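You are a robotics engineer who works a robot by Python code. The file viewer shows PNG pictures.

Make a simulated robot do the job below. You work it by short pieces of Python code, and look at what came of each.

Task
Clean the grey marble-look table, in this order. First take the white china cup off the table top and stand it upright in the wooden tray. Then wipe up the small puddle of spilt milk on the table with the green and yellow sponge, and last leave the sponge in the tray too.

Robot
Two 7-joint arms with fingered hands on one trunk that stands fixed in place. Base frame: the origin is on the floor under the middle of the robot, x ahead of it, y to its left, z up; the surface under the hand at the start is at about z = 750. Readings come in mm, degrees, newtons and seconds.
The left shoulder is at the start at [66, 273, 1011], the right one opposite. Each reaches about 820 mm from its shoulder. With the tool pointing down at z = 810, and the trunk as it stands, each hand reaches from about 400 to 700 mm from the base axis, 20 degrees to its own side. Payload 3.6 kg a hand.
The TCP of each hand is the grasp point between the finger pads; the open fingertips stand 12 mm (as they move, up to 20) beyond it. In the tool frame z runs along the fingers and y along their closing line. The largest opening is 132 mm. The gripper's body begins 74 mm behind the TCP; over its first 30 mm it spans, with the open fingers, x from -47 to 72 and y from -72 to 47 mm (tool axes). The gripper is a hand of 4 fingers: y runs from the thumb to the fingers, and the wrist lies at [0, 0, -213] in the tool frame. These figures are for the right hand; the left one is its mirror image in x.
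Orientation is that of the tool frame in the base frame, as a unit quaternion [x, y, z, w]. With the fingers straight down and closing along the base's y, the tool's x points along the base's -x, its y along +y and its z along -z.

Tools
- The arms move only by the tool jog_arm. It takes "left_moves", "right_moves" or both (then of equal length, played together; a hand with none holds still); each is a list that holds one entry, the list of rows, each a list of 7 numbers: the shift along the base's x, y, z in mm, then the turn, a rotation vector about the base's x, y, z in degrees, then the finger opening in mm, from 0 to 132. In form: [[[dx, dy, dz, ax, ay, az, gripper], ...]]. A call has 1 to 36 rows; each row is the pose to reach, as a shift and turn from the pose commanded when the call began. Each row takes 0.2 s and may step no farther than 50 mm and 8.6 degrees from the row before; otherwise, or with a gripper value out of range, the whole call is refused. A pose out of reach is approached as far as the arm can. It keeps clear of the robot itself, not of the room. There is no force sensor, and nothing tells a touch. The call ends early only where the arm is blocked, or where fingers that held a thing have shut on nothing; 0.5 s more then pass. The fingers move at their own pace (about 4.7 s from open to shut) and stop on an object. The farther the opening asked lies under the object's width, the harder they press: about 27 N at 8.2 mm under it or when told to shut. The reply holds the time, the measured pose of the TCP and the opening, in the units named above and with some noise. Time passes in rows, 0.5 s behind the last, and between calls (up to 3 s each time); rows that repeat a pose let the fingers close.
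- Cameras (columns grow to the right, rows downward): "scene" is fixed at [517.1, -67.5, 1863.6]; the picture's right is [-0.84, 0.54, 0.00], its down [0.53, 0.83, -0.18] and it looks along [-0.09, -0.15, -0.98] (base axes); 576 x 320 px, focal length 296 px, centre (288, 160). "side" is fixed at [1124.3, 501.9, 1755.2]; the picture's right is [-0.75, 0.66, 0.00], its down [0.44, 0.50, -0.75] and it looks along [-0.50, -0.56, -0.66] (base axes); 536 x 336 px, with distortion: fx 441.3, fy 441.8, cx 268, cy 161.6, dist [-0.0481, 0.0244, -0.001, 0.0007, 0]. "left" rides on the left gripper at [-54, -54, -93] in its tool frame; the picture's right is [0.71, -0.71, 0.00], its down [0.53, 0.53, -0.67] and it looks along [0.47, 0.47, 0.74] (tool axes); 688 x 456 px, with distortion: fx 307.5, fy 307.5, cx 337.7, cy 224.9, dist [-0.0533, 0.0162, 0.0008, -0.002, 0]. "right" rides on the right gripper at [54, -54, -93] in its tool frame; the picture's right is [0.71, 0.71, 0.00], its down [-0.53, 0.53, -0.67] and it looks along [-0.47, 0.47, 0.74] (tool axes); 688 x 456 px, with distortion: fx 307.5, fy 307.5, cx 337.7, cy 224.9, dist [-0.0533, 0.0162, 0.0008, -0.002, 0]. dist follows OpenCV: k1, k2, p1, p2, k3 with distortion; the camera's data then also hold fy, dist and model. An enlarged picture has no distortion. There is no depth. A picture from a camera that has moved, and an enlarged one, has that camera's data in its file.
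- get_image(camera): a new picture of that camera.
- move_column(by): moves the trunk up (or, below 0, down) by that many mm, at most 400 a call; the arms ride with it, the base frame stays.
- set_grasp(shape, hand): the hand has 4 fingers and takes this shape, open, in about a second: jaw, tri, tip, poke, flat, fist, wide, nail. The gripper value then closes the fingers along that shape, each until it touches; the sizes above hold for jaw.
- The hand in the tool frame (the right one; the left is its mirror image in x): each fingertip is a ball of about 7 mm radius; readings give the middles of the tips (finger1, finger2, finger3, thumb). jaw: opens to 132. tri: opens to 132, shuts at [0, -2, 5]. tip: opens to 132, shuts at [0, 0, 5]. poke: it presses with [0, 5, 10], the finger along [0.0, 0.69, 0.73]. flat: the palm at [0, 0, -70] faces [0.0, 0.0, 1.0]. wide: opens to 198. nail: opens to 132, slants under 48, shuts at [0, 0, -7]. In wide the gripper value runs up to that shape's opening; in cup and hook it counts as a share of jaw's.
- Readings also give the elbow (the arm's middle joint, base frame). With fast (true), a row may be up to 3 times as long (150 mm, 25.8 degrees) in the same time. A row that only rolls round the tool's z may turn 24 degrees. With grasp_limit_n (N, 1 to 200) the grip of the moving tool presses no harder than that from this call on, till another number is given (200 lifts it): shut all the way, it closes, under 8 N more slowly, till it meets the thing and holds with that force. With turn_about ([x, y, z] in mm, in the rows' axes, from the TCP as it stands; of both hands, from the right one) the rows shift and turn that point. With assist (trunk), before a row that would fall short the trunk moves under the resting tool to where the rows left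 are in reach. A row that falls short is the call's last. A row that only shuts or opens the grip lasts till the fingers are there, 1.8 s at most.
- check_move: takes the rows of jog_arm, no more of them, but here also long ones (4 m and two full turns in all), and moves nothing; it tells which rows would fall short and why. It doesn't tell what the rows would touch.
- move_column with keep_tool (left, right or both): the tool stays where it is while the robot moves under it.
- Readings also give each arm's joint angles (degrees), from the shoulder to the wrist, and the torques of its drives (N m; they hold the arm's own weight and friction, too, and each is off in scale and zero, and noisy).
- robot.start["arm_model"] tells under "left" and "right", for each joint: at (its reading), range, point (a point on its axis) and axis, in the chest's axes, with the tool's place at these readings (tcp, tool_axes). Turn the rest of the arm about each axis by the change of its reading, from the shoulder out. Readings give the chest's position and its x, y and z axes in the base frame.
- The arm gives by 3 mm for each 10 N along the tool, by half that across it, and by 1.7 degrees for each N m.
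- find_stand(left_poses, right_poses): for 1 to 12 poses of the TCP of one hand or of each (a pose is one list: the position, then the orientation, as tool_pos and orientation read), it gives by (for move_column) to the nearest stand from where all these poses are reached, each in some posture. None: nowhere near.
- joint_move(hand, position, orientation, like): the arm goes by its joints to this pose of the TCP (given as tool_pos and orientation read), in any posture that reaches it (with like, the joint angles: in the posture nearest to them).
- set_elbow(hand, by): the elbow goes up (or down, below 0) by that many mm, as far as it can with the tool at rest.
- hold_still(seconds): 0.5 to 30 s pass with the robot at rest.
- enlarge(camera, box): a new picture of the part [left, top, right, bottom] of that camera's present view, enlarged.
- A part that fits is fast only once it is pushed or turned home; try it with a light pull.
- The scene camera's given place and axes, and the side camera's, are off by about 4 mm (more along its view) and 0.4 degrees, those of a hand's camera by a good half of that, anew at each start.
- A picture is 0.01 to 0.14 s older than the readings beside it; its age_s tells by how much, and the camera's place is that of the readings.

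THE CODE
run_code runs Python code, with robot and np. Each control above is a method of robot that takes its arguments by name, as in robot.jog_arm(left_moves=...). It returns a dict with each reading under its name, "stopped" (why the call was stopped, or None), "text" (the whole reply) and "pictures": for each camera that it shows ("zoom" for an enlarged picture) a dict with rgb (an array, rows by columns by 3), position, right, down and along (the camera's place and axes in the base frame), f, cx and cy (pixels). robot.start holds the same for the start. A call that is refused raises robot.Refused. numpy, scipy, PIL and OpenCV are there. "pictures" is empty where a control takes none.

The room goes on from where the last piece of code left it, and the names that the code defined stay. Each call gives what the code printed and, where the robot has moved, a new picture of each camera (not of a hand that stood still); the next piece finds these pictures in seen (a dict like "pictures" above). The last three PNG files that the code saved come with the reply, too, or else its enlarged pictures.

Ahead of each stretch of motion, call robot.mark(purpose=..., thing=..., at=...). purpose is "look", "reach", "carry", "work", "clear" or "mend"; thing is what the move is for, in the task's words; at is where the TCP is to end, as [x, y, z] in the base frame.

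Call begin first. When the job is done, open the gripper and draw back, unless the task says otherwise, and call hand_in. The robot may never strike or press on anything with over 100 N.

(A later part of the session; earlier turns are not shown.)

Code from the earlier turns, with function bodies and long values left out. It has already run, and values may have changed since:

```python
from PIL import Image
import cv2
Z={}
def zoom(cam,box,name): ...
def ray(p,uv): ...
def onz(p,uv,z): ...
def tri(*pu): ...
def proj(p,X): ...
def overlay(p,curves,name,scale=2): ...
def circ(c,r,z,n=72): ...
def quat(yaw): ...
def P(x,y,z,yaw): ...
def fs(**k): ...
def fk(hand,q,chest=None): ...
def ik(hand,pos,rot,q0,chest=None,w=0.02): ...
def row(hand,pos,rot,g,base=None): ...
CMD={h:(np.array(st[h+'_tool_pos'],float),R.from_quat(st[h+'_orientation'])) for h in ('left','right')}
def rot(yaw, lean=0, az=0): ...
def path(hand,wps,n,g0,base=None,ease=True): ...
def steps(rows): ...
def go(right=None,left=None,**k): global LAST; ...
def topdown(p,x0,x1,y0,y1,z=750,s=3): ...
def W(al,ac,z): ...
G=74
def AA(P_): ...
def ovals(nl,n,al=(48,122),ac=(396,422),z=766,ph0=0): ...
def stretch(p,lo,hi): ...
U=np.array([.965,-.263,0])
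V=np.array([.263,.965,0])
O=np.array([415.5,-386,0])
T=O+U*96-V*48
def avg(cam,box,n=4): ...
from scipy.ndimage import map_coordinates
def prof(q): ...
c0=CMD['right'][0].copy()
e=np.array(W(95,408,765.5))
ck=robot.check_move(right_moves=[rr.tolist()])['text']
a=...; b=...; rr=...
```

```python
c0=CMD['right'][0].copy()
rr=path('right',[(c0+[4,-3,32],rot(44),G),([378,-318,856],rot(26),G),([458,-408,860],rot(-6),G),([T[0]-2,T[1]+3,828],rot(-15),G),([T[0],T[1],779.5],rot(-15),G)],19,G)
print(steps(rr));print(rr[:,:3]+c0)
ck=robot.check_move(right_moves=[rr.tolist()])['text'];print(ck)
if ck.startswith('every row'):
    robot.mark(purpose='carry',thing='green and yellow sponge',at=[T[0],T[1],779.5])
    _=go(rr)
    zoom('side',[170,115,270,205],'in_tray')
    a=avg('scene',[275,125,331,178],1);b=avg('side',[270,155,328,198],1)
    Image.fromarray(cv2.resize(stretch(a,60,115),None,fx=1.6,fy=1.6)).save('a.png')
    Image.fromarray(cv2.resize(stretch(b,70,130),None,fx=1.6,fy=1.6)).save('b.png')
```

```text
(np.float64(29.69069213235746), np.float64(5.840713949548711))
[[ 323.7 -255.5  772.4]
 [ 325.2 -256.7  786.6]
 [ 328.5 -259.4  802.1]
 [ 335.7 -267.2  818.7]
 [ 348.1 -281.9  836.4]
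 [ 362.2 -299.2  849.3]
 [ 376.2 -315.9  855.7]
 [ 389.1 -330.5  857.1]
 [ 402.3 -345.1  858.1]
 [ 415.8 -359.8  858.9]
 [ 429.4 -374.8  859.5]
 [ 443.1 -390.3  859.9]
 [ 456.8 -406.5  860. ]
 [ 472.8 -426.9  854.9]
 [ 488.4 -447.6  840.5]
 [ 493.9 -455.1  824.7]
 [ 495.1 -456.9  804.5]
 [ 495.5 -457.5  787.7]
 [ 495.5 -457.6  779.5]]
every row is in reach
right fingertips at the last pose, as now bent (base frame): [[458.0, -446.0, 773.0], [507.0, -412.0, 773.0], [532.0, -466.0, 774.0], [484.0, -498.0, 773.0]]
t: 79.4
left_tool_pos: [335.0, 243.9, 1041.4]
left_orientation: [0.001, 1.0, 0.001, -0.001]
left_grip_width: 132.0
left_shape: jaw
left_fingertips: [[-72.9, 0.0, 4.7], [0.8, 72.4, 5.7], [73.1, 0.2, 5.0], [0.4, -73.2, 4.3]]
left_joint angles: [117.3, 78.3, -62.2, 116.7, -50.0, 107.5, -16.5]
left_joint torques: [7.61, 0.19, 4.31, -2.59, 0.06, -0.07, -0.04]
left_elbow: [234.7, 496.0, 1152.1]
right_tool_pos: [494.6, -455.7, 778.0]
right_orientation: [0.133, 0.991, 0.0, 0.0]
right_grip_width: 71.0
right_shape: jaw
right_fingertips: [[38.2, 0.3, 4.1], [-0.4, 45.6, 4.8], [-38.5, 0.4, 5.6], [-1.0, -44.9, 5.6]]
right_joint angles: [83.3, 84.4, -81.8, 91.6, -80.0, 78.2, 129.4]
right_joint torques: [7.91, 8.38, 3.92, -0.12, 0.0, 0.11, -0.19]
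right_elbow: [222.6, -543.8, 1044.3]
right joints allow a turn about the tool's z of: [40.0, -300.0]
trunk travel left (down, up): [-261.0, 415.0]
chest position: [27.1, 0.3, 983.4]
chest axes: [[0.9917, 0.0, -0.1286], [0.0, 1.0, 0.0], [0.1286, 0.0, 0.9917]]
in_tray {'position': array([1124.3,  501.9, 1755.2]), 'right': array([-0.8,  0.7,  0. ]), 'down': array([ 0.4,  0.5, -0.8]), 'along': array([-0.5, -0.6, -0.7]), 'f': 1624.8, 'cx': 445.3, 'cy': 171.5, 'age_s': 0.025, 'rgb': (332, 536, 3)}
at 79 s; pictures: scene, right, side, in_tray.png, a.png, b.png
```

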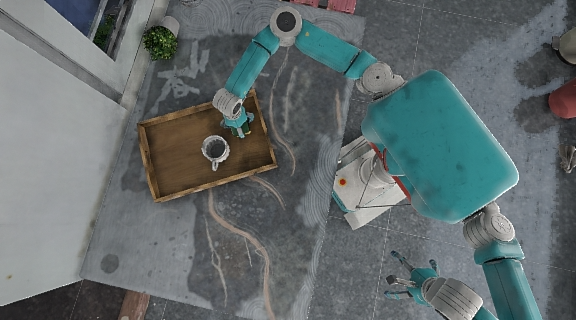

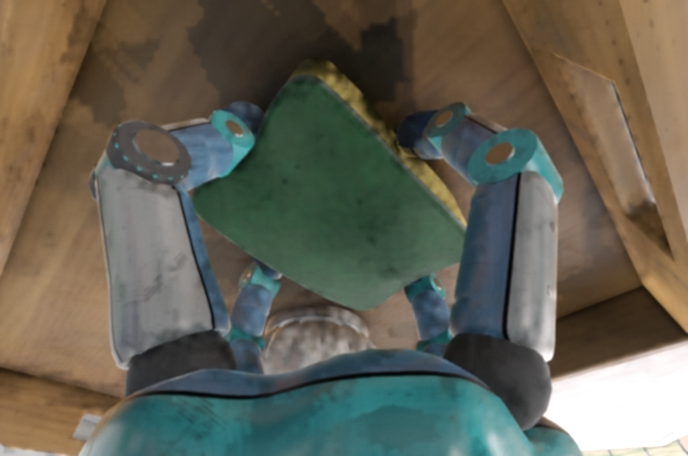

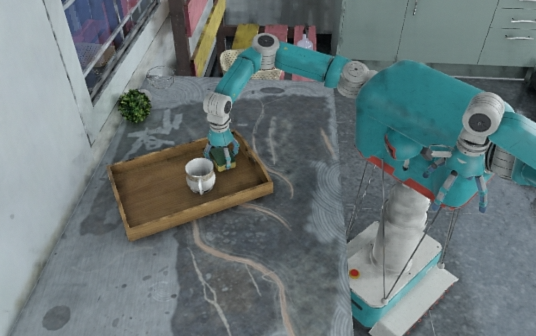

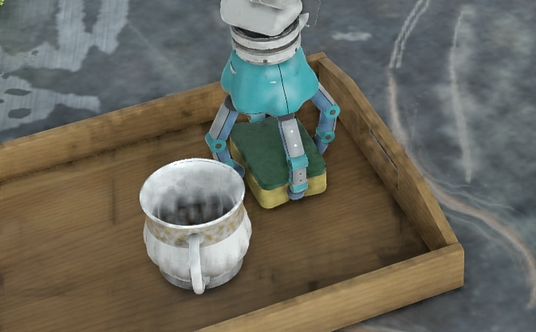

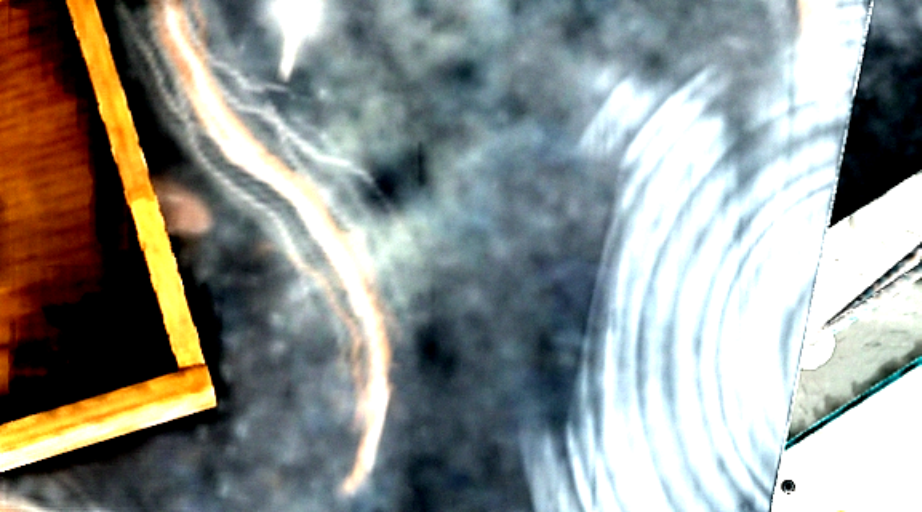

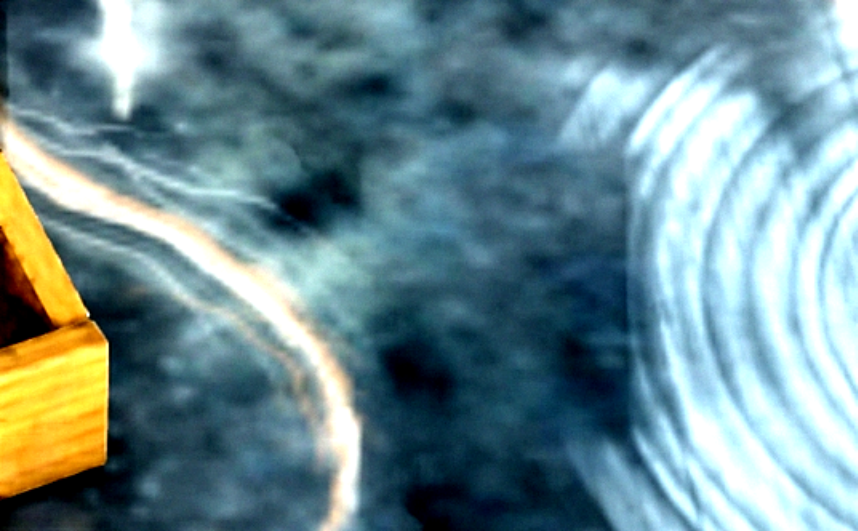

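```python
c0=CMD['right'][0].copy()
rr=path('right',[(c0+[0,0,50],rot(-15),110),(c0+[-20,-2,115],rot(-15),118),([400,-462,975],rot(-15),132)],10,110)
rr=np.vstack([[0,0,0,0,0,0,110],rr]);print(steps(rr))
robot.mark(purpose='clear',thing='green and yellow sponge',at=[400,-462,975])
_=go(rr)
zoom('scene',[120,80,300,215],'tray_scene_end')
zoom('side',[95,120,285,250],'tray_side_end')
```

```text
(np.float64(29.822072060833907), np.float64(6.435424495519223e-15))
t: 83.1
left_tool_pos: [334.9, 243.9, 1041.3]
left_orientation: [0.001, 1.0, 0.001, -0.001]
left_grip_width: 132.0
left_shape: jaw
left_fingertips: [[-72.9, 0.0, 4.7], [0.8, 72.4, 5.7], [73.1, 0.2, 5.0], [0.4, -73.2, 4.3]]
left_joint angles: [117.3, 78.3, -62.2, 116.7, -50.0, 107.5, -16.5]
left_joint torques: [7.88, 0.89, 4.21, -2.58, 0.03, -0.08, -0.01]
left_elbow: [234.7, 496.0, 1152.1]
right_tool_pos: [398.5, -460.9, 973.4]
right_orientation: [0.133, 0.991, 0.0, 0.001]
right_grip_width: 129.7
right_shape: jaw
right_fingertips: [[72.4, 0.2, 5.7], [-0.3, 73.1, 5.0], [-73.7, -0.6, 4.9], [-0.3, -72.2, 4.4]]
right_joint angles: [99.4, 101.0, -69.3, 102.8, -68.2, 104.9, 132.7]
right_joint torques: [5.01, 2.65, 3.43, -1.35, -0.04, -0.02, -0.25]
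right_elbow: [140.6, -561.9, 1101.7]
right joints allow a turn about the tool's z of: [40.0, -300.0]
trunk travel left (down, up): [-261.0, 415.0]
chest position: [27.0, 0.3, 983.4]
chest axes: [[0.9917, 0.0, -0.1285], [0.0, 1.0, 0.0], [0.1285, 0.0, 0.9917]]
tray_scene_end {'position': array([ 517.1,  -67.5, 1863.6]), 'right': array([-0.8,  0.5,  0. ]), 'down': array([ 0.5,  0.8, -0.2]), 'along': array([-0.1, -0.1, -1. ]), 'f': 701.1, 'cx': 472.9, 'cy': 189.6, 'age_s': 0.046, 'rgb': (320, 576, 3)}
tray_side_end {'position': array([1124.3,  501.9, 1755.2]), 'right': array([-0.8,  0.7,  0. ]), 'down': array([ 0.4,  0.5, -0.8]), 'along': array([-0.5, -0.6, -0.7]), 'f': 1117.5, 'cx': 467.5, 'cy': 105.7, 'age_s': 0.041, 'rgb': (332, 536, 3)}
at 83 s; pictures: scene, right, side, tray_scene_end.png, tray_side_end.png
```

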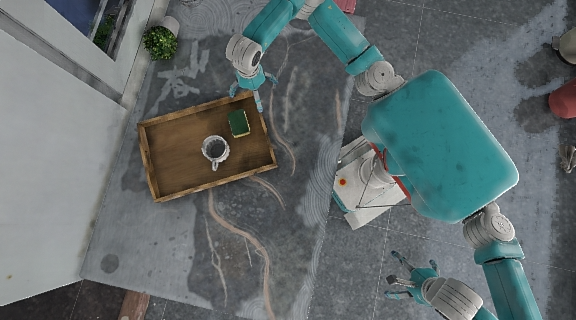

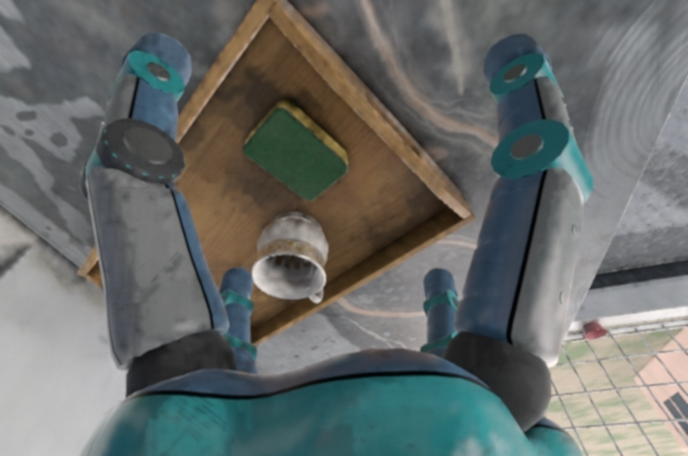

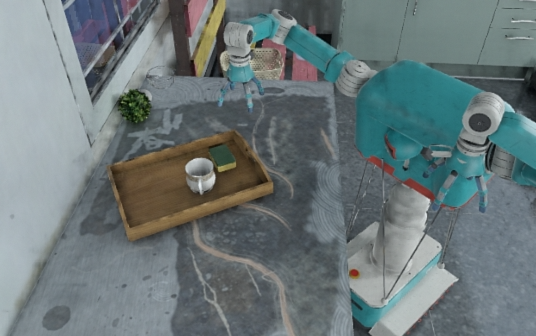

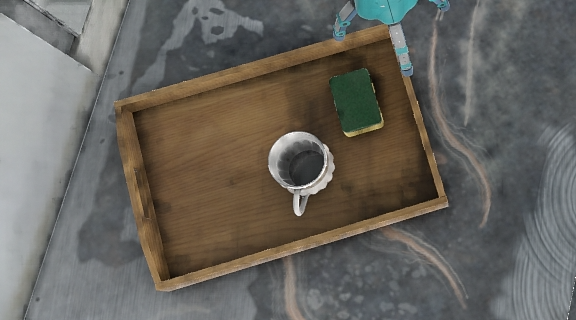

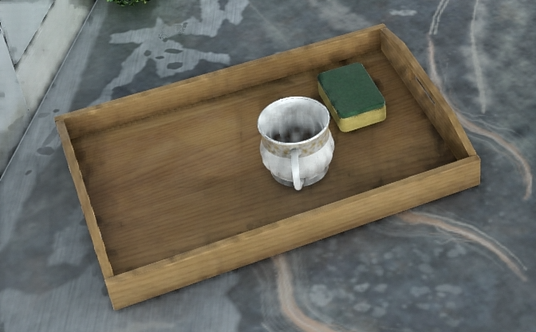

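Request:
hand_in()

```text
Handed in.
```

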